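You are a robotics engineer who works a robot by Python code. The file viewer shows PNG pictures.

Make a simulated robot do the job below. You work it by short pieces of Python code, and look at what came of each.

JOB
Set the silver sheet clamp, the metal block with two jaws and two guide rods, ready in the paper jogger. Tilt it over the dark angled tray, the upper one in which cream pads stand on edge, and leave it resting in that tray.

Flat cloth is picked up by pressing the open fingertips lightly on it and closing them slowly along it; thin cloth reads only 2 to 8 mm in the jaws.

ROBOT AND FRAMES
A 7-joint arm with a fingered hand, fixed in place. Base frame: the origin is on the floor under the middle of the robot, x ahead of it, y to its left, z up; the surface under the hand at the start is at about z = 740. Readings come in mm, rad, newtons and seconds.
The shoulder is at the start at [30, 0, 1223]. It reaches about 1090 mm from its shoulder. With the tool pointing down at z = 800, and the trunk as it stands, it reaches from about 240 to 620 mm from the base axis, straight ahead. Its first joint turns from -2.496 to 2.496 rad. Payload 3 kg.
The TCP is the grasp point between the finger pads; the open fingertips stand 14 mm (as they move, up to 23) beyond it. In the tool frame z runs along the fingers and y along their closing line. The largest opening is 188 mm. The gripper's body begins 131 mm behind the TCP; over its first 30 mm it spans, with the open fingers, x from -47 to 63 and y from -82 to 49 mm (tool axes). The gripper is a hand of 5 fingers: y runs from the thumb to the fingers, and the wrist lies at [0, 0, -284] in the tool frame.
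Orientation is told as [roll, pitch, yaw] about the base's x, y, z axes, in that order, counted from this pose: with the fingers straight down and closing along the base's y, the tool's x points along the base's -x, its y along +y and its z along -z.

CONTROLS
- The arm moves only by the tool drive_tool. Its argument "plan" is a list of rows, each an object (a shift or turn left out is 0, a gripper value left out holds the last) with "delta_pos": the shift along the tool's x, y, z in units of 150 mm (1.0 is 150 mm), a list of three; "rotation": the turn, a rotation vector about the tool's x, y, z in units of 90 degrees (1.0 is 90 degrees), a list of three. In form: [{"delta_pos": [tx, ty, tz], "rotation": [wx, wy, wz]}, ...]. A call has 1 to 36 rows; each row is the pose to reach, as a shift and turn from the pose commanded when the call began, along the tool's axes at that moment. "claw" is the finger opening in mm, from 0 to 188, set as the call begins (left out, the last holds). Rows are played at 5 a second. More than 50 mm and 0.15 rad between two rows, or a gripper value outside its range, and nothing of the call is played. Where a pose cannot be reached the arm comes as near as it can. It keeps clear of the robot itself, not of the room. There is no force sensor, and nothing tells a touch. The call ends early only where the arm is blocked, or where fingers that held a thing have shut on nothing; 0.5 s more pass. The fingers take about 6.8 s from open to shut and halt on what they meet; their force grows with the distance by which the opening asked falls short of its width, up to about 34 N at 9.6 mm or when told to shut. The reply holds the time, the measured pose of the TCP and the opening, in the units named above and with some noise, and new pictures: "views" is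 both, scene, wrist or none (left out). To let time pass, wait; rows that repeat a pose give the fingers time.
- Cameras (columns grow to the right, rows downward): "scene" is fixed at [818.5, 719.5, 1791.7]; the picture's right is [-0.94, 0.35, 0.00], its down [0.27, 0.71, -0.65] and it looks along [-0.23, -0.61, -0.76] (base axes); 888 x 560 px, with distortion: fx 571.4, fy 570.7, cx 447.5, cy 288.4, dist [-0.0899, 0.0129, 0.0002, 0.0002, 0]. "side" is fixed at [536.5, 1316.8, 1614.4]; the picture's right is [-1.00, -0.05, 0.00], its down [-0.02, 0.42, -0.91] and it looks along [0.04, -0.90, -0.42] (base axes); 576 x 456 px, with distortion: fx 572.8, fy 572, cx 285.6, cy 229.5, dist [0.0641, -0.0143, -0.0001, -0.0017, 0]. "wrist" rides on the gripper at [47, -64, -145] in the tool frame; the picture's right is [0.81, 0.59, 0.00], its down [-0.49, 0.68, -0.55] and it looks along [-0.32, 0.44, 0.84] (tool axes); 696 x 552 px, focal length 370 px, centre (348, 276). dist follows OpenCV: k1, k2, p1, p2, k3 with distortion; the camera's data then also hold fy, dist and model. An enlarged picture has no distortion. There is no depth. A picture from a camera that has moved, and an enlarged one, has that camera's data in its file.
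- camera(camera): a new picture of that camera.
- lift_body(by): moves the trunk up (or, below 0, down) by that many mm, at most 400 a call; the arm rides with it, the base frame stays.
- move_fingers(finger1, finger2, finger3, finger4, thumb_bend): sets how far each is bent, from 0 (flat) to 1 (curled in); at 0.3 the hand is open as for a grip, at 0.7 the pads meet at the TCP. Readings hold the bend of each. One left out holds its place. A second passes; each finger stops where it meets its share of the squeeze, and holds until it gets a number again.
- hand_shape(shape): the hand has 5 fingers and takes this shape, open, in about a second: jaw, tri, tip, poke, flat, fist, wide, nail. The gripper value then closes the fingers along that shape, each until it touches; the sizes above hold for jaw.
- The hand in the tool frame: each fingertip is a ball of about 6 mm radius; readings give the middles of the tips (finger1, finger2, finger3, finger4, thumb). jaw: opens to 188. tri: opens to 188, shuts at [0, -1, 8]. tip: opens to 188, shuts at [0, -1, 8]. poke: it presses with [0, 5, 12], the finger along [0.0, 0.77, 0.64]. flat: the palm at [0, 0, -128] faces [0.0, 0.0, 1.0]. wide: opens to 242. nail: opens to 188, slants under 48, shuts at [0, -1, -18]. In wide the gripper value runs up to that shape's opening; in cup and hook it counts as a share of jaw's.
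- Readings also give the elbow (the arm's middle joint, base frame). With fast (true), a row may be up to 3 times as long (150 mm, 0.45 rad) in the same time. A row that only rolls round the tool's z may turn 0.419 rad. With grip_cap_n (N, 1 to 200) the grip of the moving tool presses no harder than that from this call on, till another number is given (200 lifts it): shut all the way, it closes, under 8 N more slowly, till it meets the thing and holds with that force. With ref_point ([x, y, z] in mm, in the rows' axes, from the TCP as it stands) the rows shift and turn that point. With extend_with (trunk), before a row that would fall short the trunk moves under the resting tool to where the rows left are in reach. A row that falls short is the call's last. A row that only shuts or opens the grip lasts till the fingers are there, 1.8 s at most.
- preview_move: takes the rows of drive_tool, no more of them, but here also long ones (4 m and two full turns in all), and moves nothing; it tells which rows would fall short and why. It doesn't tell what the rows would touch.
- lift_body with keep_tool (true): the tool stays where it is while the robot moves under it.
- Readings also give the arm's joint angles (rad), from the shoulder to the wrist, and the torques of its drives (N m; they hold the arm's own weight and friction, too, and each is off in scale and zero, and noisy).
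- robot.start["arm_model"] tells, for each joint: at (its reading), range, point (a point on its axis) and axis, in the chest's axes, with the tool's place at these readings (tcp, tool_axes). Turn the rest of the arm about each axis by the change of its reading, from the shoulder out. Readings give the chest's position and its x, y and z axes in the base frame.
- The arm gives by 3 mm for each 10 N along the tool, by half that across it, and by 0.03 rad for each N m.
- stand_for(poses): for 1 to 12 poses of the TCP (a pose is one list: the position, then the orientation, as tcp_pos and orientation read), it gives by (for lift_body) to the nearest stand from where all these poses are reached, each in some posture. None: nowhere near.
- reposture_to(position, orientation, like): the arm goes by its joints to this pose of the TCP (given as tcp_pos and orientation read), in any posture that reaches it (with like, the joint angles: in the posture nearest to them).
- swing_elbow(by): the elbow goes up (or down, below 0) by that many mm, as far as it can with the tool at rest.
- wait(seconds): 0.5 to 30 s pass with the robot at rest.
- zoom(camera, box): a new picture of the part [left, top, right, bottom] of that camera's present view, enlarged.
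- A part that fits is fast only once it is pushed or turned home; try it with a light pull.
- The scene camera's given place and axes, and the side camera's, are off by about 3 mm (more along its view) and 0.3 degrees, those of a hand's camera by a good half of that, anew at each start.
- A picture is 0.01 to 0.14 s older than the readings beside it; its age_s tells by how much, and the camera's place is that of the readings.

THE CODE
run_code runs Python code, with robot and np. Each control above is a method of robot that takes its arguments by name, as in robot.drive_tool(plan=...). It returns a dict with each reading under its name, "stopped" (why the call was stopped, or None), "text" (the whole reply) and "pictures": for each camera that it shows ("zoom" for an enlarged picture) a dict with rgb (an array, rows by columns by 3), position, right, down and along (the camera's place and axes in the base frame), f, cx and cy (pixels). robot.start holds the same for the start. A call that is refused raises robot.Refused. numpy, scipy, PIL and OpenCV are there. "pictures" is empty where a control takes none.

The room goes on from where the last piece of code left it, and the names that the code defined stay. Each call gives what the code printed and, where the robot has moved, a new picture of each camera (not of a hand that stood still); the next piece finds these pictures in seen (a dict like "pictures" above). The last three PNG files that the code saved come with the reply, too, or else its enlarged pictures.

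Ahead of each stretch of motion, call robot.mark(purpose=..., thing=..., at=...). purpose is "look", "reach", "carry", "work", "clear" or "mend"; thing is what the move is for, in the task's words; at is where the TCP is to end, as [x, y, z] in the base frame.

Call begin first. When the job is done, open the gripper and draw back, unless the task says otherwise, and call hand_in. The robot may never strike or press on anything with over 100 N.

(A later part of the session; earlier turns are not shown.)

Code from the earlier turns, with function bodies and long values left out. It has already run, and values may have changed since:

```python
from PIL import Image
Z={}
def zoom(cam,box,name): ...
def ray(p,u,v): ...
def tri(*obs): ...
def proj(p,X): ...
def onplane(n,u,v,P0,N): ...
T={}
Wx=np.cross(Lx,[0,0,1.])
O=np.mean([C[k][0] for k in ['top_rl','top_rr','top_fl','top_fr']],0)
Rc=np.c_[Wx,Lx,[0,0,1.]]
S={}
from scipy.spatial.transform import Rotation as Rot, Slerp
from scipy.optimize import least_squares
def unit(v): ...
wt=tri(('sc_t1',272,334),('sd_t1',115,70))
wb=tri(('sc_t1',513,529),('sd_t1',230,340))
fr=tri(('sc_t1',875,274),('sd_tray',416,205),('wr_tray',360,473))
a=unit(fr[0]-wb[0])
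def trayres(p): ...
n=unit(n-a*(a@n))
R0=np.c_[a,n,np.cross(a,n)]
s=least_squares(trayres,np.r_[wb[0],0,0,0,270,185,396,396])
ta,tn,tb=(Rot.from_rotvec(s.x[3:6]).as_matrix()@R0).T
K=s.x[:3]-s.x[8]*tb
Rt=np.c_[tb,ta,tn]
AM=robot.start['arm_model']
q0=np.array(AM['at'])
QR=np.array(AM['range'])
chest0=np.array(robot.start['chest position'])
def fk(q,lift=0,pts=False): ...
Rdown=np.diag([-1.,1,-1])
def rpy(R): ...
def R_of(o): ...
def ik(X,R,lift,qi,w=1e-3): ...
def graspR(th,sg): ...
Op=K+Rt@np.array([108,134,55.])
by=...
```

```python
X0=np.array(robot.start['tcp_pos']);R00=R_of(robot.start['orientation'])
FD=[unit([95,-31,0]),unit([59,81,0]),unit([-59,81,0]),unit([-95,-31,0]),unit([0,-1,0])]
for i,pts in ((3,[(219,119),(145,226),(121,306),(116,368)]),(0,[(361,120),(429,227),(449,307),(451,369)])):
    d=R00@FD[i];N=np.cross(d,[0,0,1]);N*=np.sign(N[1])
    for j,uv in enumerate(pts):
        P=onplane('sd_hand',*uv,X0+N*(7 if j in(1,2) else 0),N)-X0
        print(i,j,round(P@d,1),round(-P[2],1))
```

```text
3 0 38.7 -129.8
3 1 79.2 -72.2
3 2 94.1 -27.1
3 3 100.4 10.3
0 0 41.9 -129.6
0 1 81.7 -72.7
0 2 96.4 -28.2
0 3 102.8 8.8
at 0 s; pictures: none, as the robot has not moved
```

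```python
from scipy.interpolate import CubicSpline, PchipInterpolator
def Gd(th):
    t=np.radians(th);z=np.array([np.sin(t),0,-np.cos(t)]);y=np.array([-np.cos(t),0,-np.sin(t)]);return np.c_[np.cross(y,z),y,z]
G=Gd(22);g=np.array([45.5,-10,-9.])-G@np.array([0,-51.3,17])
O=np.array([447.8,324.4,794.0])
Xp,Rp=O+Rc@g,Rc@G;print('g',g,'pick',Xp,rpy(Rp))
FL=np.array([-31.5,-15,-55.])
def clamp_pose(a_fl,b_fl,lam,psi,h=0):
    l=np.radians(lam);L=np.cos(l)*tb-np.sin(l)*ta;W=np.cross(L,tn)
    piv=K+a_fl*ta+b_fl*tb+h*tn-31.5*W
    R=Rot.from_rotvec(-np.radians(psi)*L).as_matrix()@np.c_[W,L,tn]
    return piv-R@FL,R
for a_fl in (230,215,200,185,170):
    out=[]
    for psi in (6,9,12,15,18,21,24):
        Oo,Ro=clamp_pose(a_fl,125,12,psi);X,R=Oo+Ro@g,Ro@G
        e=[ik(X,R,l,np.array([0,.55,0,-.05,0,.45,-2.7]))[1] for l in (0,100)]
        out.append((psi,robot.stand_for(poses=[list(X)+list(rpy(R))])['by'],round(e[0]),round(e[1])))
    print(a_fl,X,out)
print(ik(X,R,0,np.array([0,.55,0,-.05,0,.45,-2.7])),rpy(R))
print('pick',ik(Xp,Rp,0,q0),robot.stand_for(poses=[list(Xp)+list(rpy(Rp))])['by'])
print('monitor',tri(('sc_hand',148,45),('sd_hand',271,267)))
```

```text
g [ -8.433 -10.    -12.455] pick [435.339 320.42  781.545] [-0.384  0.     1.01 ]
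230 [ 713.762   51.483 1195.551] [(6, None, 49, 51), (9, None, 38, 39), (12, 100.0, 26, 27), (15, 100.0, 14, 15), (18, 100.0, 2, 3), (21, 0.0, 0, 0), (24, 0.0, 0, 0)]
215 [ 727.521   53.41  1189.894] [(6, None, 59, 62), (9, None, 47, 50), (12, 100.0, 36, 38), (15, 100.0, 24, 26), (18, 100.0, 12, 14), (21, 100.0, 0, 2), (24, 0.0, 0, 0)]
200 [ 741.279   55.337 1184.238] [(6, None, 69, 72), (9, None, 57, 60), (12, None, 45, 49), (15, 100.0, 34, 37), (18, 100.0, 22, 25), (21, 100.0, 10, 13), (24, 0.0, 0, 2)]
185 [ 755.038   57.264 1178.582] [(6, None, 79, 83), (9, None, 67, 71), (12, None, 55, 59), (15, None, 44, 48), (18, 100.0, 32, 36), (21, 100.0, 20, 24), (24, 100.0, 8, 13)]
170 [ 768.796   59.191 1172.926] [(6, None, 89, 94), (9, None, 77, 82), (12, None, 65, 70), (15, None, 54, 59), (18, None, 42, 47), (21, 100.0, 30, 35), (24, 100.0, 18, 24)]
(array([ 0.036,  0.497, -0.001, -0.107,  0.206,  0.554, -2.839]), np.float64(18.3982223785888)) [-0.319 -0.288  1.347]
pick (array([-0.855,  0.646, -0.045,  0.076, -0.483,  0.296, -1.345]), np.float64(47.79496708705677)) 0.0
monitor (array([ 529.69 , -332.417, 1320.896]), [3.6, 3.6])
at 0 s; pictures: scene, wrist, side
```

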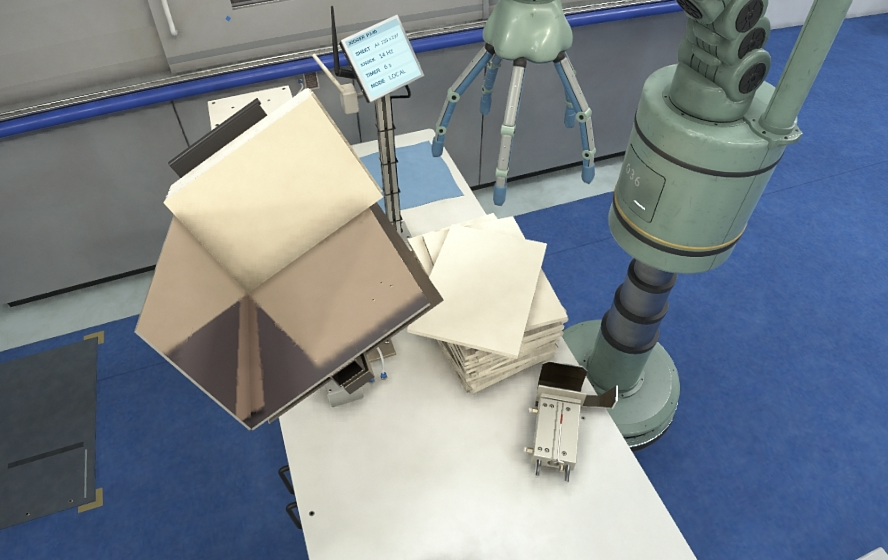

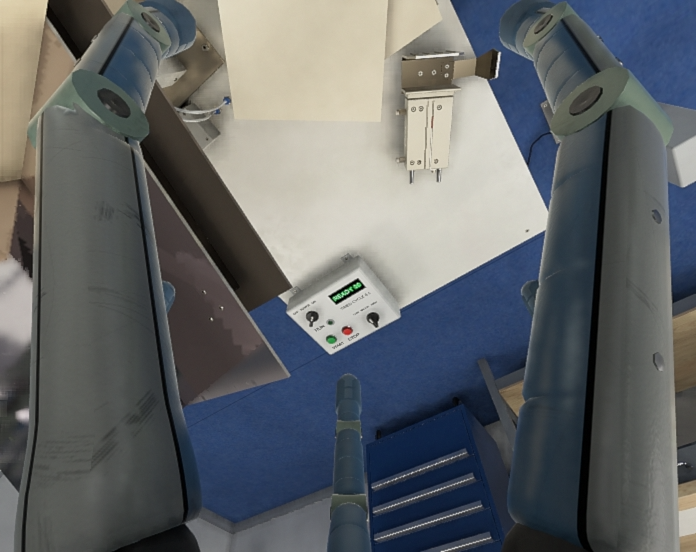

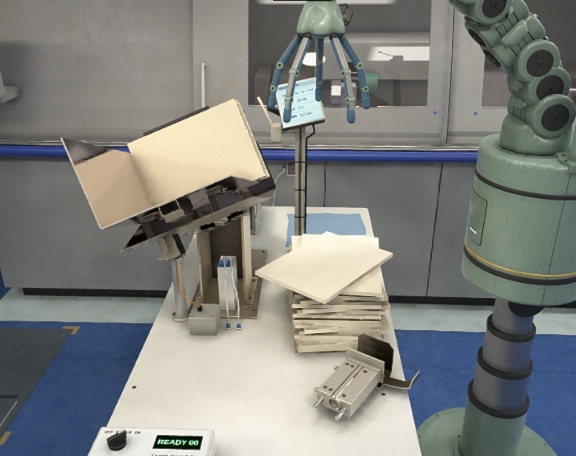

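```python
CMD=[np.array([526.7,176.7,1356.3]),Rdown.copy()]
def rows(poses):
    X,R=CMD
    return [{'delta_pos':(R.T@(x-X)/150).tolist(),'rotation':(Rot.from_matrix(R.T@r).as_rotvec()/(np.pi/2)).tolist()} for x,r in poses]
def place_pose(*a,**k):
    Oo,Ro=clamp_pose(*a,**k);return Oo+Ro@g,Ro@G
Xq,Rq=place_pose(205,125,12,16)
P=[(Xp+[-20,15,100],Rp),(Xp,Rp),(Xp+[0,30,250],Rp),(np.array([560,110,1280.]),Rq),(Xq+[-40,0,70],Rq),(Xq,Rq)]
r=robot.preview_move(plan=rows(P));print({k:v for k,v in r.items() if k!='pictures'})
for dz in (0,-50,-100,-150):
    r=robot.preview_move(plan=rows([(np.array([560,110,1280.+dz]),Rq)]+[(Xq+[d,0,dz],Rq) for d in range(-50,31,10)]));print(dz,r['text'])
```

```text
{'stopped': None, 'text': 'every row is in reach\nfingertips at the last pose, as now bent (base frame): [[753.0, -40.0, 1153.0], [655.0, 24.0, 1144.0], [680.0, 134.0, 1178.0], [794.0, 138.0, 1207.0], [839.0, 31.0, 1192.0]]', 'every row is in reach': '', 'fingertips at the last pose, as now bent (base frame)': [[753.0, -40.0, 1153.0], [655.0, 24.0, 1144.0], [680.0, 134.0, 1178.0], [794.0, 138.0, 1207.0], [839.0, 31.0, 1192.0]]}
0 would fall short: row 8, 9, 10 (row 8: the arm can't take that pose from this posture; short by 8.0 mm and 0.0 rad; no clear posture reaches the last pose from here; it does with the tool turned by [-0.052, -0.244, -0.07] rad about the base axes; with extend_with the robot looks for a place from which the rows are in reach)
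fingertips at the last pose, as now bent (base frame): [[783.0, -40.0, 1153.0], [685.0, 24.0, 1144.0], [710.0, 134.0, 1178.0], [824.0, 138.0, 1207.0], [869.0, 31.0, 1192.0]]
-50 would fall short: row 2, 3, 9, 10 (row 2: joint 7 at its end (1 is at the shoulder); short by 41.0 mm and 0.0 rad; no clear posture reaches the last pose from here; it does with the tool turned by [-0.052, -0.244, -0.07] rad about the base axes; with extend_with the robot looks for a place from which the rows are in reach)
fingertips at the last pose, as now bent (base frame): [[783.0, -40.0, 1103.0], [685.0, 24.0, 1094.0], [710.0, 134.0, 1128.0], [824.0, 138.0, 1157.0], [869.0, 31.0, 1142.0]]
-100 would fall short: row 2, 3, 4, 5, 6, 7, 8, 9, 10 (row 2: joint 7 at its end (1 is at the shoulder); short by 61.0 mm and 0.0 rad; no clear posture reaches the last pose from here; it does with the tool turned by [-0.052, -0.244, -0.07] rad about the base axes; with extend_with the robot looks for a place from which the rows are in reach)
fingertips at the last pose, as now bent (base frame): [[783.0, -40.0, 1053.0], [685.0, 24.0, 1044.0], [710.0, 134.0, 1078.0], [824.0, 138.0, 1107.0], [869.0, 31.0, 1092.0]]
-150 would fall short: row 2, 3, 4, 5, 6, 7, 8, 9, 10 (row 2: joint 7 at its end (1 is at the shoulder); short by 77.0 mm and 0.0 rad; no clear posture reaches the last pose from here; it does with the tool turned by [-0.052, -0.244, -0.07] rad about the base axes; with extend_with the robot looks for a place from which the rows are in reach)
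fingertips at the last pose, as now bent (base frame): [[783.0, -40.0, 1003.0], [685.0, 24.0, 994.0], [710.0, 134.0, 1028.0], [824.0, 138.0, 1057.0], [869.0, 31.0, 1042.0]]
at 0 s; pictures: scene, wrist, side
```

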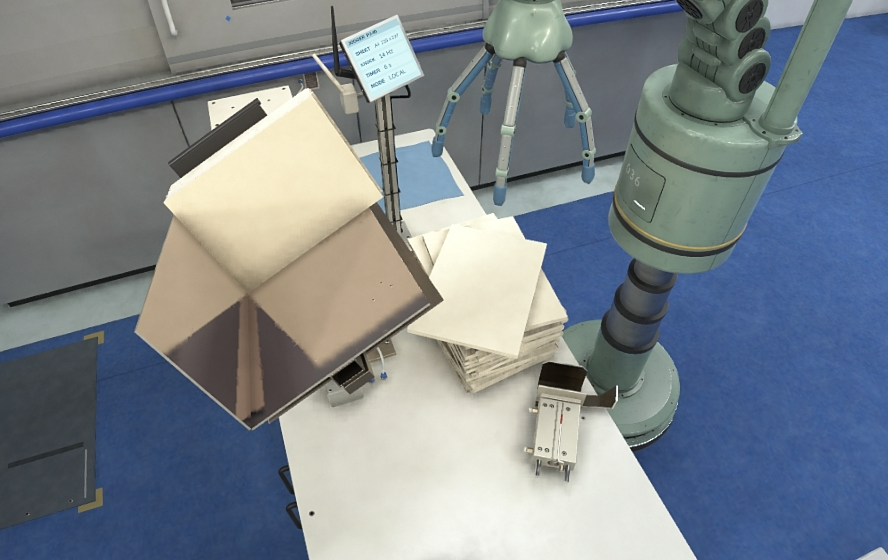

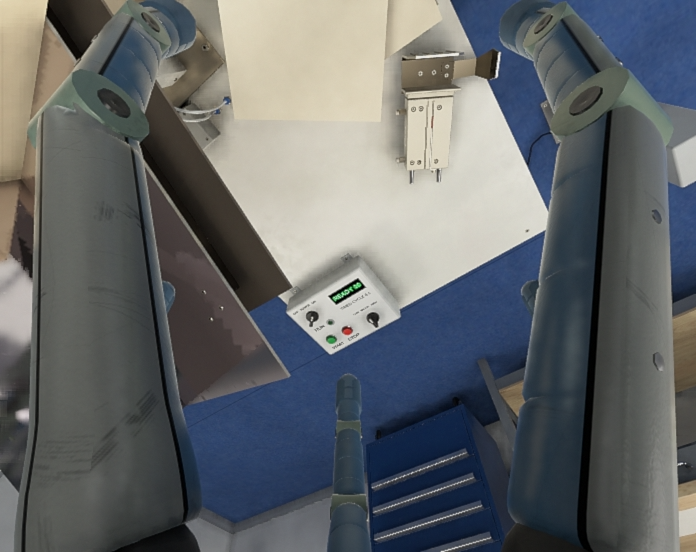

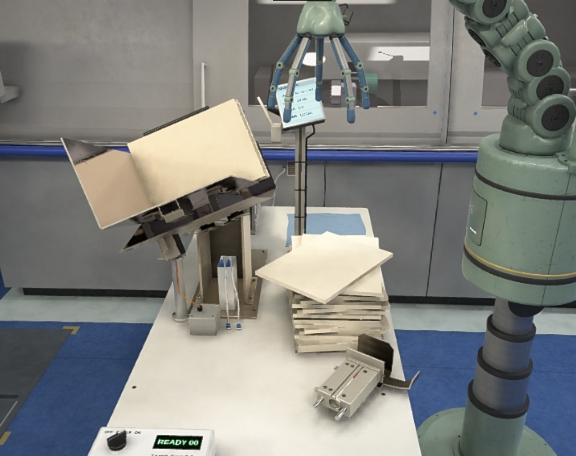

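```python
def show(r):
    print({k:r[k] for k in ('stopped','clock','tcp_pos','orientation','gripper_width','bend','fingertips','joint angles','joint torques','elbow','chest position') if k in r})
robot.mark(purpose='reach',thing='silver sheet clamp',at=[round(float(v)) for v in Xp])
r=robot.hand_shape(shape='tri');show(r);last=r
zoom('side',[235,0,405,130],'sd_hand2')
zoom('side',[360,365,410,405],'sd_plate')
```

```text
{'stopped': None, 'clock': 0.9, 'tcp_pos': [526.6, 177.0, 1356.1], 'orientation': [0.0, 0.0, -0.001], 'gripper_width': 187.8, 'bend': [0.0, 0.3, 0.3, 0.0, 0.29], 'fingertips': [[137.3, -45.2, -18.2], [58.9, 81.4, 7.6], [-59.1, 81.4, 7.8], [-138.7, -45.7, -17.6], [0.0, -99.7, 7.8]], 'joint angles': [-0.11, 0.269, -0.126, 0.066, 0.195, 0.682, -1.187], 'joint torques': [0.06, -10.08, 1.83, -2.18, -0.02, -0.07, 0.09], 'elbow': [340.3, 101.8, 1645.3], 'chest position': [0.1, -1.3, 1308.2]}
sd_hand2 (454, 576, 3) {'position': array([ 536.5, 1316.8, 1614.4]), 'right': array([-0.999, -0.048,  0.   ]), 'down': array([-0.02 ,  0.423, -0.906]), 'along': array([ 0.043, -0.905, -0.424]), 'f': 1947.8, 'cx': 171.3, 'cy': 773.7, 'age_s': 0.093}
sd_plate (454, 576, 3) {'position': array([ 536.5, 1316.8, 1614.4]), 'right': array([-0.999, -0.048,  0.   ]), 'down': array([-0.02 ,  0.423, -0.906]), 'along': array([ 0.043, -0.905, -0.424]), 'f': 6549.4, 'cx': -843.1, 'cy': -1542.9, 'age_s': 0.093}
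at 1 s; pictures: scene, wrist, side, sd_hand2.png, sd_plate.png
```

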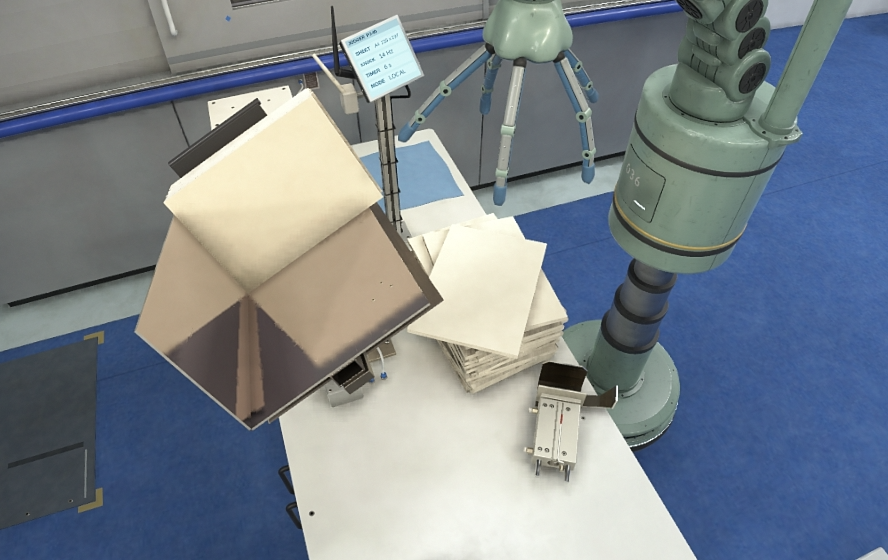

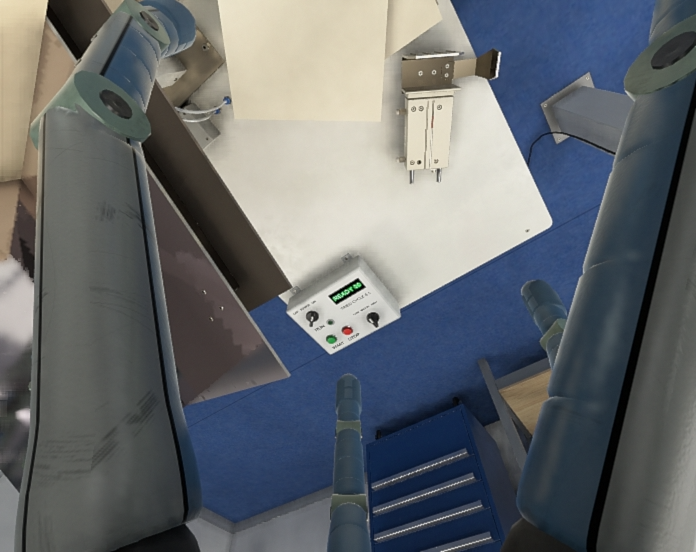

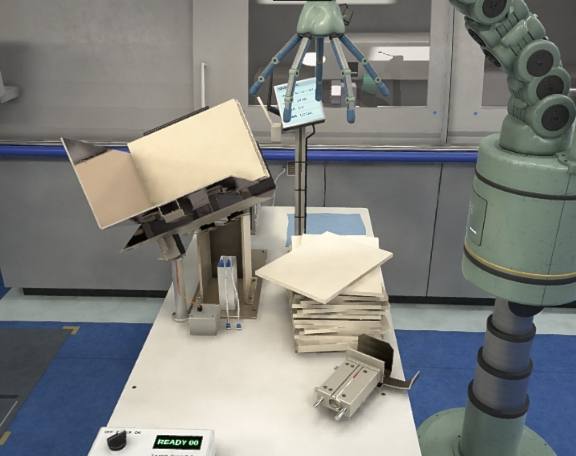

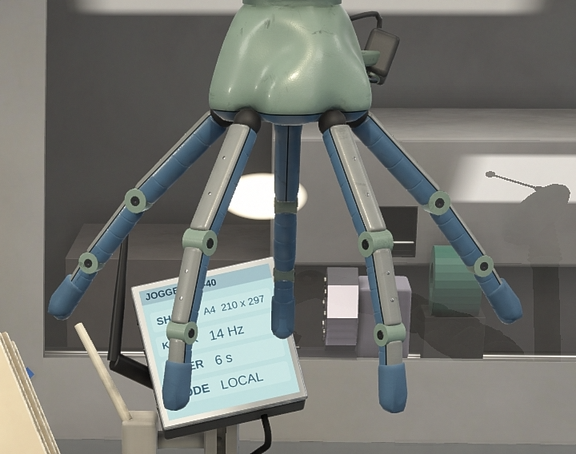

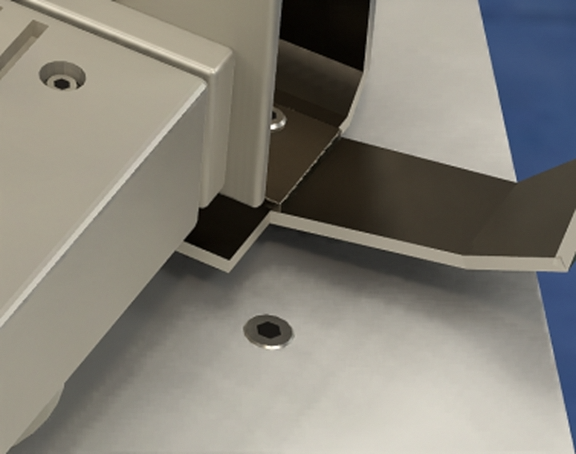

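```python
for i,pts in ((3,[(221,114),(135,201),(88,263),(59,310)]),(0,[(358,114),(439,202),(484,266),(512,312)])):
    d=R00@FD[i];N=np.cross(d,[0,0,1]);N*=np.sign(N[1])
    for j,uv in enumerate(pts):
        P=onplane('sd_hand2',*uv,X0+N*(7 if j in(1,2) else 0),N)-X0
        print(i,j,round(P@d,1),round(-P[2],1))
for uv in [(229,262),(227,272),(270,212),(262,206)]:
    print('plate',(onplane('sd_plate',*uv,O-46*Wx,Wx)-O)@Rc)
print('left plate corner',(onplane('sc_c1',156,403,O+[0,0,-38],[0,0,1])-O)@Rc)
BEND=[0,.3,.7];ANG=np.radians([[50.3,39.5,35.5],[35,18.4,8],[11.5,-21,-49]])
angf=PchipInterpolator(BEND,ANG)
def finger(i,b):
    al=angf(b);p=np.array([40,-129.5]);P=[p]
    for l,x in zip((70,47.2,35.6),al):p=p+l*np.array([np.sin(x),np.cos(x)]);P.append(p)
    P=np.array(P);Q=np.vstack([np.linspace(P[k],P[k+1],14) for k in range(3)])
    return Q[:,:1]*FD[i]+Q[:,1:]*np.array([0,0,1.])
for b in (0,.3,.4,.5,.55,.6,.7):print(b,finger(4,b)[-1])
BOX={'body':([-39.3,-62,-34.5],[39.3,62,0]),'endpl':([-38,-73,-33],[38,-64,-1]),'mjaw':([-46.5,-77,-35],[46.5,-73,20.5]),
'fjaw':([-46,-131,-41],[46,-126,22]),'fjaw2':([-36,-131,22],[36,-126,34]),'base':([-46,-128,-41],[46,-58,-37.5]),
'tab':([-86,-114,-42],[-46,-87,-38]),'tab2':([-112,-122,-34],[-104,-84,-3]),
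'fit1':([39,-47,-24],[59,-35,-11.5]),'fit2':([39,39,-24],[59,52,-11.5]),'rod1':([22,62,-22],[32,95,-11]),'rod2':([-32,62,-22],[-22,95,-11])}
def sdf(P):
    D={}
    for k,(lo,hi) in BOX.items():
        d=np.maximum(np.array(lo)-P,P-np.array(hi));D[k]=(np.linalg.norm(np.maximum(d,0),axis=1)+np.minimum(d.max(1),0)).min()
    d=np.c_[np.hypot(P[:,0],P[:,1]+15)-31.5,P[:,2]+35];D['flange']=np.linalg.norm(np.maximum(d,0),axis=1).min()
    D['table']=(P[:,2]+55).min()
    return D
def report(g,G):
    for i in range(5):
        if i in (0,3):b=0
        else:
            for b in np.arange(.4,.7,.002):
                if sdf(g+finger(i,b)@G.T)['body']<6.2:break
        F=g+finger(i,b)@G.T;D=sdf(F);D.pop('body') if b else 0
        D2=sdf(g+finger(i,max(b-.04,0))@G.T);D2.pop('body')
        print('  ',i,round(b,3),'r',round(np.hypot(*finger(i,b)[-1,:2]),1),F[-1].round(1),[(k,round(float(v)-6.5,1)) for k,v in sorted(D.items(),key=lambda t:t[1])[:2]],[(k,round(float(v)-6.5,1)) for k,v in sorted(D2.items(),key=lambda t:t[1])[:2]])
for L0,yw in ((-16,0),(-20,0),(-19,4),(-19,7)):
    G=Rot.from_euler('z',-yw,degrees=True).as_matrix()@Gd(22) if 0 else Gd(22)@Rot.from_euler('z',yw,degrees=True).as_matrix()
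    g=np.array([-8.4,L0,-12.]);print(L0,yw);report(g,G)
```

```text
3 0 39.2 -129.8
3 1 89.0 -80.5
3 2 119.3 -43.2
3 3 142.0 -12.5
0 0 41.8 -130.2
0 1 90.9 -81.2
0 2 121.6 -43.4
0 3 145.0 -13.9
plate [-46.    -63.347 -43.971]
plate [-46.    -62.8   -46.074]
plate [-46.    -81.387 -44.051]
plate [-46.   -77.13 -39.62]
left plate corner [ 44.07  -63.545 -38.   ]
0 [   0.    -144.554  -19.383]
0.3 [   0.    -100.004    7.881]
0.4 [  0.    -80.04   13.481]
0.5 [  0.    -57.747  15.764]
0.55 [  0.    -45.989  15.331]
0.6 [  0.    -34.018  13.698]
0.7 [  0.    -10.173   6.515]
-16 0
   0 0 r 144.6 [  25.9 -153.4   22.8] [('fjaw2', 4.0), ('fjaw', 11.5)] [('fjaw2', 4.0), ('fjaw', 11.5)]
   1 0.528 r 51.2 [-40.9 -46.1 -42. ] [('base', 3.7), ('table', 6.5)] [('base', 0.5), ('table', 3.6)]
   2 0.528 r 51.2 [-40.9  14.1 -42. ] [('table', 6.5), ('flange', 12.2)] [('table', 3.6), ('flange', 21.1)]
   3 0 r 144.6 [ 25.9 121.4  22.8] [('rod1', 36.4), ('body', 54.1)] [('rod1', 36.4), ('rod2', 56.3)]
   4 0.526 r 51.7 [ 45.4 -16.   -7.2] [('fit1', 13.0), ('flange', 24.6)] [('fit1', 14.0), ('flange', 32.1)]
-20 0
   0 0 r 144.6 [  25.9 -157.4   22.8] [('fjaw2', 7.1), ('fjaw', 14.6)] [('fjaw2', 7.1), ('fjaw', 14.6)]
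   1 0.528 r 51.2 [-40.9 -50.1 -42. ] [('base', -0.2), ('table', 6.5)] [('base', -2.2), ('table', 3.6)]
   2 0.528 r 51.2 [-40.9  10.1 -42. ] [('table', 6.5), ('flange', 10.0)] [('table', 3.6), ('flange', 18.8)]
   3 0 r 144.6 [ 25.9 117.4  22.8] [('rod1', 34.0), ('body', 51.0)] [('rod1', 34.0), ('rod2', 55.2)]
   4 0.526 r 51.7 [ 45.4 -20.   -7.2] [('fit1', 9.1), ('flange', 24.7)] [('fit1', 10.4), ('flange', 32.2)]
-19 4
   0 0 r 144.6 [  16.9 -159.2   19.1] [('fjaw2', 6.2), ('fjaw', 13.7)] [('fjaw2', 6.2), ('fjaw', 13.7)]
   1 0.54 r 48.4 [-40.6 -44.7 -41.7] [('base', 5.2), ('table', 6.8)] [('base', 2.3), ('table', 3.6)]
   2 0.514 r 54.5 [-41.2  16.1 -42.2] [('table', 6.3), ('flange', 13.6)] [('table', 3.8), ('flange', 22.5)]
   3 0 r 144.6 [ 34.7 115.   26.3] [('rod1', 35.9), ('body', 51.3)] [('rod1', 35.9), ('rod2', 62.8)]
   4 0.526 r 51.7 [ 45.3 -22.6  -7.2] [('fit1', 6.6), ('flange', 24.8)] [('fit1', 7.6), ('flange', 32.3)]
-19 7
   0 0 r 144.6 [  10.1 -160.9   16.4] [('fjaw2', 5.8), ('fjaw', 13.3)] [('fjaw2', 5.8), ('fjaw', 13.3)]
   1 0.546 r 46.9 [-40.7 -41.8 -41.7] [('table', 6.8), ('base', 8.1)] [('table', 3.4), ('base', 5.5)]
   2 0.502 r 57.3 [-41.3  20.1 -42.3] [('table', 6.2), ('flange', 16.2)] [('table', 4.1), ('flange', 25.1)]
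   3 0 r 144.6 [ 41.1 111.9  28.9] [('rod1', 37.8), ('body', 50.6)] [('rod1', 37.8), ('fit2', 65.6)]
   4 0.524 r 52.1 [ 45.5 -25.4  -7.2] [('fit1', 4.1), ('flange', 25.2)] [('fit1', 5.1), ('flange', 32.8)]
at 1 s; pictures: none, as the robot has not moved
```

```python
BOX['base']=([-46,-128,-44],[46,-62,-38])
p=zoom('scene',[440,270,600,400],'sc_stack')
import cv2
im=p['rgb'].copy()
for y,c in ((150,(255,0,0)),(170,(0,200,0))):
    for z in (745,830,920):
        q=proj(p,np.array([[330,y,z],[560,y,z]])).astype(int);cv2.line(im,tuple(q[0].tolist()),tuple(q[1].tolist()),c,1)
Image.fromarray(im).save('sc_stack.png')
print(tri(('sc_tray',848,362),('sd_stack',444,234),('wr_tray',555,26)))
print(onplane('sc_clamp',394,18,[0,0,755],[0,0,1]))
```

```text
sc_stack (562, 888, 3) {'position': array([ 818.5,  719.5, 1791.7]), 'right': array([-0.937,  0.349,  0.   ]), 'down': array([ 0.265,  0.711, -0.651]), 'along': array([-0.228, -0.61 , -0.759]), 'f': 2445.8, 'cx': 130.3, 'cy': 79.4, 'age_s': 0.081}
(array([370.09 , 171.341, 926.011]), [3.8, 2.4, 2.0])
[342.049 137.95  755.   ]
at 1 s; pictures: sc_stack.png
```

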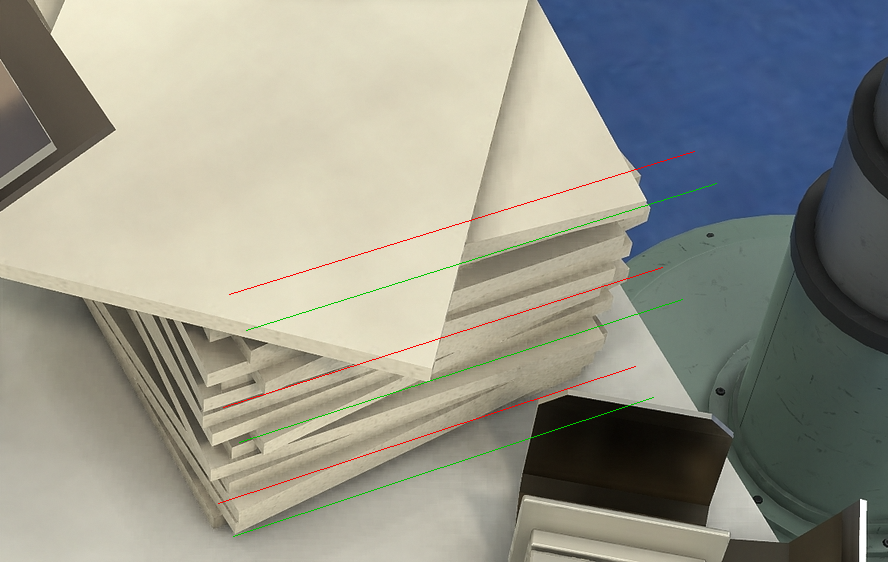

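```python
zoom('scene',[510,300,590,375],'sc_st2')
zoom('side',[335,280,410,356],'sd_st2')
zoom('wrist',[370,0,490,95],'wr_st2')
```

```text
sc_st2 (562, 888, 3) {'position': array([ 818.5,  719.5, 1791.7]), 'right': array([-0.937,  0.349,  0.   ]), 'down': array([ 0.265,  0.711, -0.651]), 'along': array([-0.228, -0.61 , -0.759]), 'f': 4240.4, 'cx': -320.9, 'cy': -86.2, 'age_s': 0.081}
sd_st2 (454, 576, 3) {'position': array([ 536.5, 1316.8, 1614.4]), 'right': array([-0.999, -0.048,  0.   ]), 'down': array([-0.02 ,  0.423, -0.906]), 'along': array([ 0.043, -0.905, -0.424]), 'f': 3430.3, 'cx': -231.3, 'cy': -301.9, 'age_s': 0.093}
wr_st2 (552, 696, 3) {'position': array([ 479.2,  114.2, 1500.6]), 'right': array([-0.808,  0.589, -0.   ]), 'down': array([0.494, 0.678, 0.545]), 'along': array([ 0.321,  0.44 , -0.839]), 'f': 2144.3, 'cx': -127.6, 'cy': 1600.8, 'age_s': 0.031}
at 1 s; pictures: sc_st2.png, sd_st2.png, wr_st2.png
```

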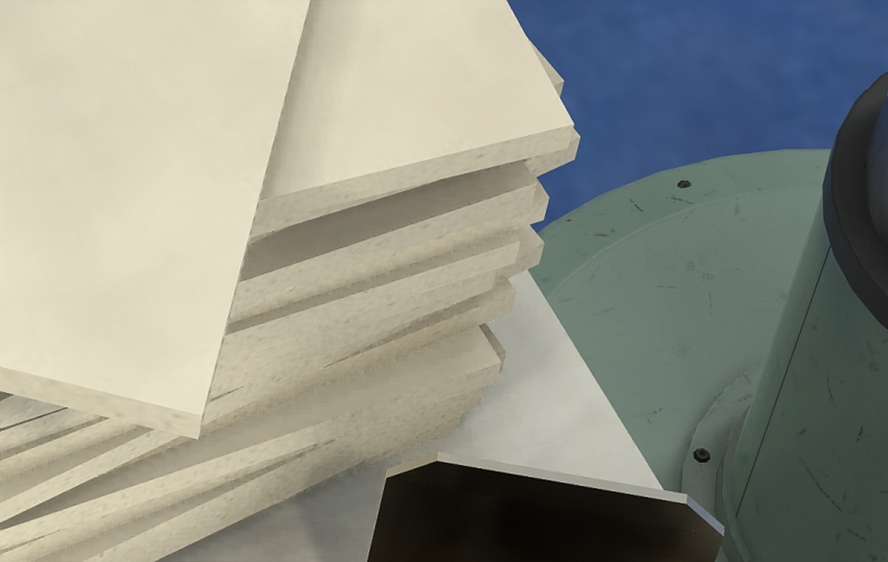

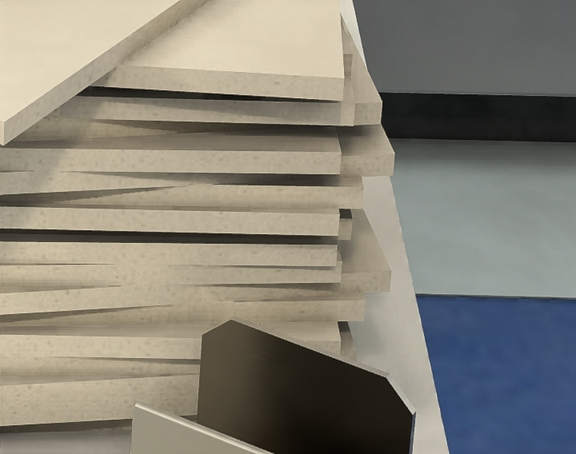

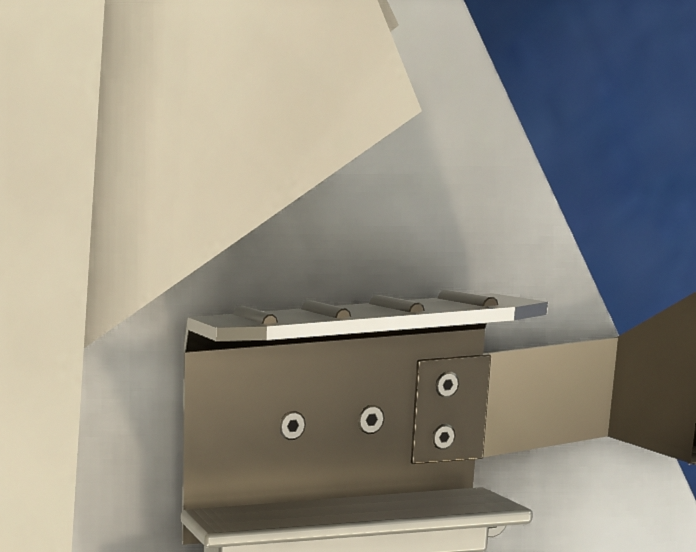

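```python
print(tri(('sc_st2',573,124),('sd_st2',343,78),('wr_st2',422,111)))
for s_,d_ in [((581,136),(382,103)),((549,197),(394,152)),((537,179),(340,151)),((543,243),(362,187)),((519,241),(338,213)),((515,286),(352,218)),((506,353),(390,270)),((501,361),(340,266)),((501,361),(365,300))]:
    print(s_,d_,tri(('sc_st2',*s_),('sd_st2',*d_)))
for L0,yw in ((-17,0),(-17,5),(-16,8)):
    G=Gd(22)@Rot.from_euler('z',yw,degrees=True).as_matrix();g=np.array([-8.4,L0,-13.3]);print(L0,yw);report(g,G)
    print(O+Rc@(g+G@finger(0,0)[-1]))
```

```text
(array([369.004, 171.038, 922.656]), [2.8, 1.7, 1.4])
(581, 136) (382, 103) (array([353.291, 159.302, 901.703]), [1.6, 1.6])
(549, 197) (394, 152) (array([350.137, 153.325, 872.053]), [7.0, 7.0])
(537, 179) (340, 151) (array([364.609, 156.994, 880.444]), [2.3, 2.3])
(543, 243) (362, 187) (array([360.037, 164.526, 865.259]), [2.9, 2.9])
(519, 241) (338, 213) (array([363.415, 154.953, 849.758]), [1.9, 1.9])
(515, 286) (352, 218) (array([364.316, 164.338, 849.361]), [4.7, 4.7])
(506, 353) (390, 270) (array([353.781, 161.764, 818.341]), [12.9, 12.9])
(501, 361) (340, 266) (array([370.267, 175.032, 832.85 ]), [6.2, 6.2])
(501, 361) (365, 300) (array([357.27 , 159.564, 805.936]), [6.7, 6.7])
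-17 0
   0 0 r 144.6 [  25.9 -154.4   21.5] [('fjaw2', 3.9), ('fjaw', 11.4)] [('fjaw2', 3.9), ('fjaw', 11.4)]
   1 0.534 r 49.8 [-39.9 -46.3 -42.8] [('table', 5.7), ('base', 7.2)] [('table', 2.7), ('base', 3.5)]
   2 0.534 r 49.8 [-39.9  12.3 -42.8] [('table', 5.7), ('flange', 10.3)] [('table', 2.7), ('flange', 19.2)]
   3 0 r 144.6 [ 25.9 120.4  21.5] [('rod1', 34.7), ('body', 52.5)] [('rod1', 34.7), ('rod2', 55.1)]
   4 0.526 r 51.7 [ 45.4 -17.   -8.5] [('fit1', 11.8), ('flange', 23.4)] [('fit1', 12.6), ('flange', 31.0)]
[387.58  179.861 815.47 ]
-17 5
   0 0 r 144.6 [  14.7 -157.8   16.9] [('fjaw2', 3.7), ('fjaw', 11.3)] [('fjaw2', 3.7), ('fjaw', 11.3)]
   1 0.546 r 46.9 [-39.9 -41.2 -42.6] [('table', 5.9), ('flange', 9.8)] [('table', 2.5), ('base', 9.2)]
   2 0.516 r 54.0 [-40.3  18.5 -43.2] [('table', 5.3), ('flange', 14.4)] [('table', 2.9), ('flange', 23.3)]
   3 0 r 144.6 [ 36.9 116.   25.9] [('rod1', 36.2), ('body', 51.9)] [('rod1', 36.2), ('rod2', 64.1)]
   4 0.524 r 52.1 [ 45.6 -21.5  -8.4] [('fit1', 7.3), ('flange', 23.8)] [('fit1', 7.8), ('flange', 31.5)]
[376.242 182.988 810.92 ]
-16 8
   0 0 r 144.6 [   7.8 -158.3   14.1] [('fjaw2', 2.5), ('fjaw', 10.0)] [('fjaw2', 2.5), ('fjaw', 10.0)]
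   1 0.552 r 45.5 [-39.9 -37.4 -42.5] [('table', 6.0), ('flange', 7.8)] [('table', 2.4), ('base', 13.4)]
   2 0.504 r 56.8 [-40.3  23.5 -43.2] [('table', 5.3), ('flange', 17.8)] [('table', 3.2), ('flange', 26.7)]
   3 0 r 144.6 [ 43.2 113.8  28.5] [('rod1', 38.7), ('body', 51.8)] [('rod1', 38.7), ('fit2', 66.8)]
   4 0.524 r 52.1 [ 45.4 -23.3  -8.5] [('fit1', 5.6), ('flange', 23.7)] [('fit1', 5.8), ('flange', 31.4)]
[370.146 186.206 808.142]
at 1 s; pictures: none, as the robot has not moved
```

```python
def path(way,vmax=38,wmax=0.12,ramp=3,vend=None):
    # way: poses after the commanded one; smooth curve, eased at both ends
    W=[(CMD[0],CMD[1])]+list(way)
    P=np.array([w[0] for w in W]);V=np.array([Rot.from_matrix(w[1]@W[0][1].T).as_rotvec() for w in W])
    d=np.maximum(np.linalg.norm(np.diff(P,axis=0),axis=1)/vmax,np.linalg.norm(np.diff(V,axis=0),axis=1)/wmax)
    s=np.r_[0,np.cumsum(d+1e-6)];fp=PchipInterpolator(s,P);fv=PchipInterpolator(s,V)
    u=np.linspace(0,s[-1],600);c=np.r_[0,np.cumsum(np.maximum(np.linalg.norm(np.diff(fp(u),axis=0),axis=1)/vmax,np.linalg.norm(np.diff(fv(u),axis=0),axis=1)/wmax)+1e-9)]
    r0,r1=(ramp,ramp) if np.isscalar(ramp) else ramp
    N=1
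    while True:
        k=np.arange(N);w=np.minimum(1,np.minimum((k+.7)/r0,(N-k-.3)/r1))
        if w.sum()>=c[-1]:break
        N+=1
    uu=np.interp(np.cumsum(w)/w.sum()*c[-1],c,u)
    return [(fp(x),Rot.from_rotvec(fv(x)).as_matrix()@W[0][1]) for x in uu]
def drive(poses,**k):
    global last
    r=robot.drive_tool(plan=rows(poses),**k);last=r
    if r['stopped'] is None:CMD[0],CMD[1]=np.array(poses[-1][0]),poses[-1][1]
    else:print(r['text'])
    show(r);print('err',np.array(r['tcp_pos'])-poses[-1][0],Rot.from_matrix(R_of(r['orientation'])@poses[-1][1].T).as_rotvec());return r
def handpts(b):
    F=[finger(i,b[i]) for i in range(5)]
    t=np.linspace(0,2*np.pi,16,endpoint=False)
    B=[np.c_[45*np.cos(t),45*np.sin(t),np.full(16,z)] for z in (-135,-160,-200,-250)]
    cam=np.array([[47+i,-64+j,-150+k] for i in(-14,14) for j in (-14,14) for k in (-30,14)])
    return np.vstack(F+B+[cam])
def boxd(P,lo,hi):
    d=np.maximum(np.array(lo)-P,P-np.array(hi));return (np.linalg.norm(np.maximum(d,0),axis=1)+np.minimum(d.max(1),0)).min()
e1=unit(S['top1'][0]*[1,1,0]-S['top2'][0]*[1,1,0]);e2=np.cross(e1,[0,0,1]);Rs=np.c_[e1,e2,[0,0,1]]
def envd(P):
    Q=(P-K)@Rt
    return dict(stack=boxd(P,[348,-150,738],[585,174,925]),top=boxd((P-S['top2'][0])@Rs,[0,0,-14],[210,298,0]),
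      floor=boxd(Q,[-60,-4,-4],[390,270,0]),under=boxd(Q,[-80,-20,-90],[360,310,-45]),wall=boxd(Q,[-60,-4,0],[390,0,186]),pads=boxd(Q,[-70,0,0],[-5,300,215]))
G=Gd(22)@Rot.from_euler('z',4,degrees=True).as_matrix();g=np.array([-8.4,-17,-13.3])
Xp,Rp=O+Rc@g,Rc@G
Xpre=Xp+Rc@np.array([-14,18,68.])
Rmid=Slerp([0,1],Rot.from_matrix([CMD[1],Rp]))(0.75).as_matrix()
pp=path([(Xpre+[-5,5,190],Rmid),(Xpre,Rp)],vmax=42,wmax=.13)
for k,(x,R) in enumerate(pp):
    b=min(.3+k*.012,.48);print(k,x.round(),{a:round(v) for a,v in envd(x+handpts([0,b,b,0,b])@R.T).items()})
print(robot.preview_move(plan=rows(pp+[(Xp,Rp)]))['text'])
```

```text
0 [ 523.  183. 1350.] {'stack': 418, 'top': 406, 'floor': 144, 'under': 134, 'wall': 359, 'pads': 285}
1 [ 514.  197. 1335.] {'stack': 404, 'top': 392, 'floor': 142, 'under': 125, 'wall': 358, 'pads': 291}
2 [ 500.  219. 1311.] {'stack': 381, 'top': 369, 'floor': 125, 'under': 118, 'wall': 357, 'pads': 300}
3 [ 485.  243. 1282.] {'stack': 355, 'top': 343, 'floor': 99, 'under': 105, 'wall': 355, 'pads': 309}
4 [ 472.  265. 1252.] {'stack': 326, 'top': 314, 'floor': 84, 'under': 69, 'wall': 353, 'pads': 319}
5 [ 459.  286. 1221.] {'stack': 298, 'top': 285, 'floor': 85, 'under': 47, 'wall': 352, 'pads': 331}
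6 [ 447.  304. 1187.] {'stack': 270, 'top': 253, 'floor': 104, 'under': 51, 'wall': 355, 'pads': 345}
7 [ 438.  320. 1152.] {'stack': 242, 'top': 221, 'floor': 135, 'under': 63, 'wall': 361, 'pads': 360}
8 [ 431.  332. 1114.] {'stack': 215, 'top': 189, 'floor': 171, 'under': 92, 'wall': 372, 'pads': 375}
9 [ 426.  340. 1076.] {'stack': 181, 'top': 157, 'floor': 207, 'under': 126, 'wall': 384, 'pads': 389}
10 [ 424.  342. 1036.] {'stack': 144, 'top': 125, 'floor': 240, 'under': 156, 'wall': 397, 'pads': 401}
11 [424. 342. 996.] {'stack': 106, 'top': 96, 'floor': 272, 'under': 184, 'wall': 412, 'pads': 411}
12 [425. 342. 956.] {'stack': 71, 'top': 77, 'floor': 293, 'under': 205, 'wall': 430, 'pads': 423}
13 [426. 341. 916.] {'stack': 43, 'top': 75, 'floor': 305, 'under': 216, 'wall': 450, 'pads': 425}
14 [427. 339. 880.] {'stack': 34, 'top': 79, 'floor': 320, 'under': 227, 'wall': 469, 'pads': 429}
15 [429. 338. 858.] {'stack': 32, 'top': 83, 'floor': 329, 'under': 236, 'wall': 481, 'pads': 432}
16 [429. 337. 849.] {'stack': 31, 'top': 86, 'floor': 334, 'under': 240, 'wall': 486, 'pads': 433}
every row is in reach
fingertips at the last pose, as now bent (base frame): [[379.0, 182.0, 810.0], [339.0, 311.0, 741.0], [409.0, 406.0, 744.0], [541.0, 406.0, 818.0], [509.0, 259.0, 811.0]]
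at 1 s; pictures: scene, wrist, side
```

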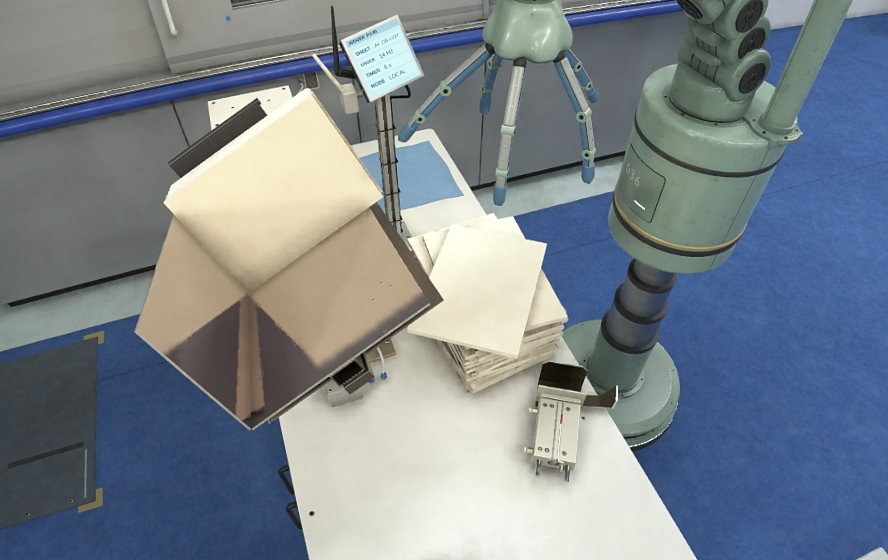

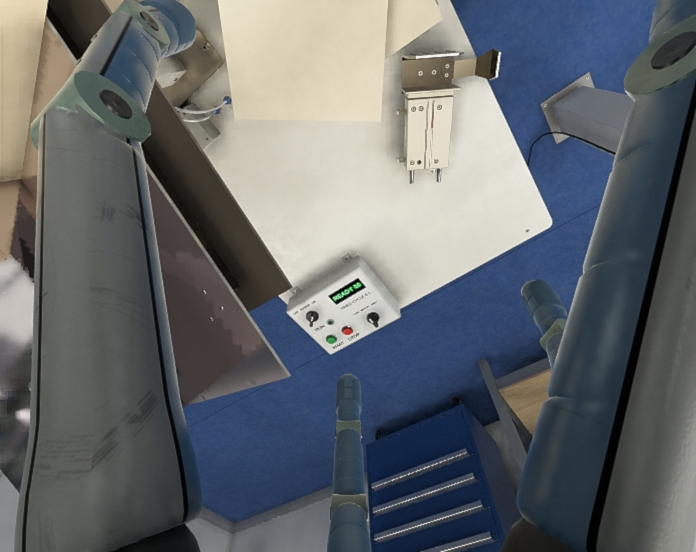

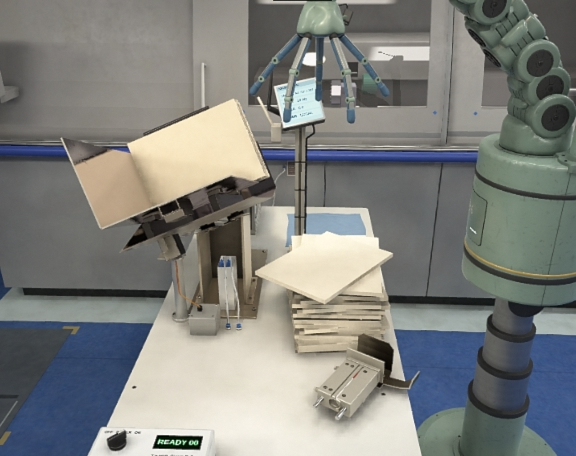

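```python
u=tri(('sc_t2',612,317),('wr_tray',367,365));uq=(u[0]-K)@Rt;print(u,uq)
pp=path([(Xpre+[-12,5,190],Rmid),(Xpre,Rp)],vmax=42,wmax=.13)
dmin=min(boxd((x+handpts([0,.35,.35,0,.35])@R.T-K)@Rt,[-80,-20,uq[2]-30],uq+[5,5,10]) for x,R in pp);print(dmin)
if dmin>25:
    r=drive(pp,claw=112)
```

```text
(array([ 651.771,  256.463, 1194.54 ]), [0.6, 0.6]) [324.237 286.231 -48.649]
82.26628834866366
{'stopped': None, 'clock': 4.8, 'tcp_pos': [429.5, 339.3, 847.1], 'orientation': [-0.384, -0.025, 0.943], 'gripper_width': 112.5, 'bend': [0.0, 0.46, 0.46, 0.0, 0.47], 'fingertips': [[137.3, -45.2, -18.2], [36.3, 50.3, 8.2], [-35.9, 49.8, 8.3], [-138.7, -45.7, -17.6], [0.3, -62.4, 7.8]], 'joint angles': [-0.328, 0.524, -0.456, 0.222, -0.511, 0.283, -0.894], 'joint torques': [0.5, -8.71, -0.69, -0.82, -0.4, 0.01, 0.06], 'elbow': [281.3, 298.1, 1314.9], 'chest position': [-0.1, -1.4, 1308.5]}
err [ 0.134  2.135 -1.6  ] [-0.001 -0.    -0.002]
at 5 s; pictures: scene, wrist, side
```

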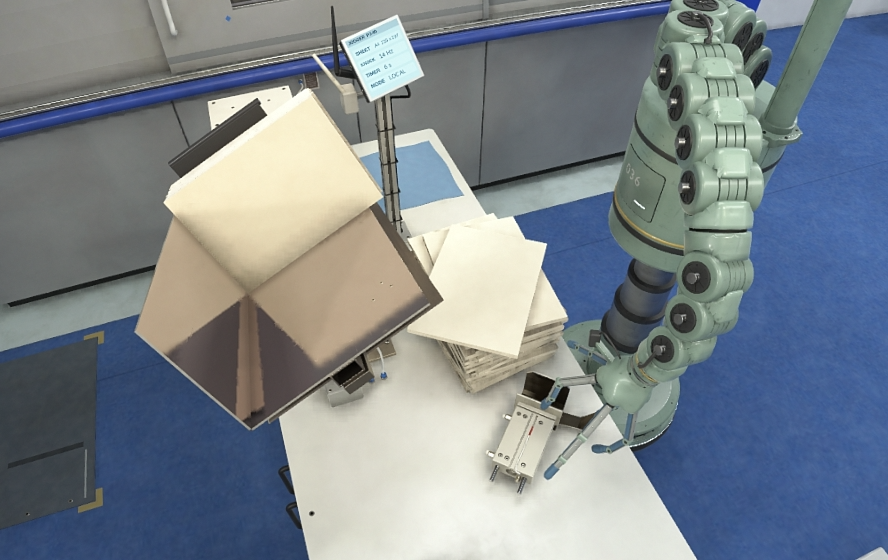

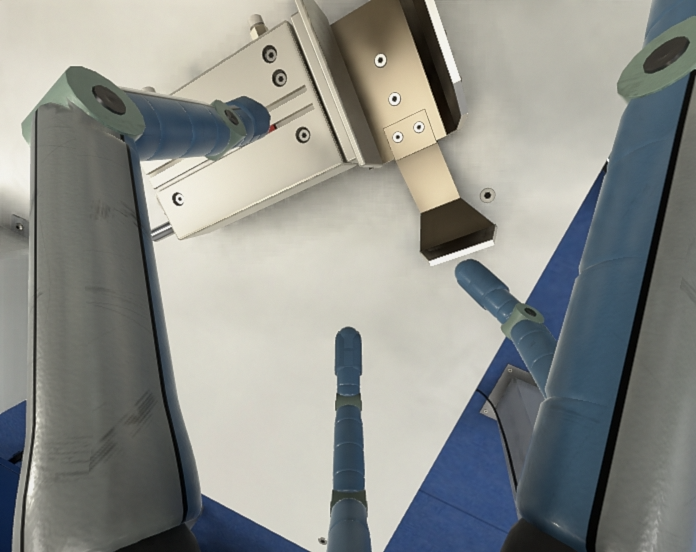

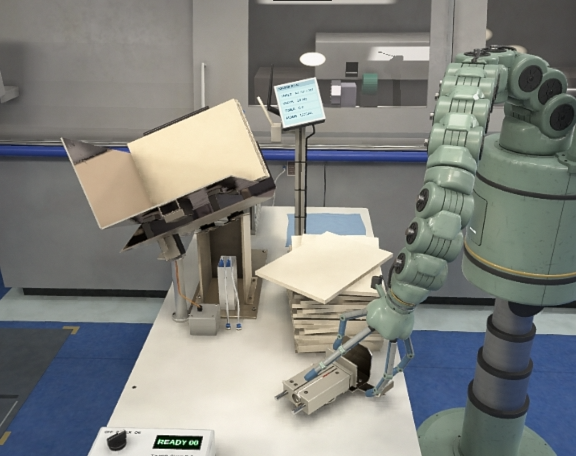

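```python
zoom('scene',[465,360,615,505],'sc_n')
zoom('side',[265,325,395,425],'sd_n')
r=robot.camera(camera='wrist');Z['wr_full']=r['pictures']['wrist'];show(r)
zoom('wrist',[130,0,510,290],'wr_n')
```

```text
sc_n (562, 888, 3) {'position': array([ 818.5,  719.5, 1791.7]), 'right': array([-0.937,  0.349,  0.   ]), 'down': array([ 0.265,  0.711, -0.651]), 'along': array([-0.228, -0.61 , -0.759]), 'f': 2148.0, 'cx': 89.7, 'cy': -270.1, 'age_s': 0.085}
sd_n (454, 576, 3) {'position': array([ 536.5, 1316.8, 1614.4]), 'right': array([-0.999, -0.048,  0.   ]), 'down': array([-0.02 ,  0.423, -0.906]), 'along': array([ 0.043, -0.905, -0.424]), 'f': 2545.0, 'cx': 91.0, 'cy': -416.5, 'age_s': 0.098}
{'stopped': None}
wr_n (552, 696, 3) {'position': array([ 402.6,  295.2, 1003.7]), 'right': array([-0.913, -0.329, -0.241]), 'down': array([-0.388,  0.883,  0.266]), 'along': array([ 0.126,  0.336, -0.933]), 'f': 677.1, 'cx': 399.3, 'cy': 505.5, 'age_s': 0.036}
at 5 s; pictures: sc_n.png, sd_n.png, wr_n.png
```

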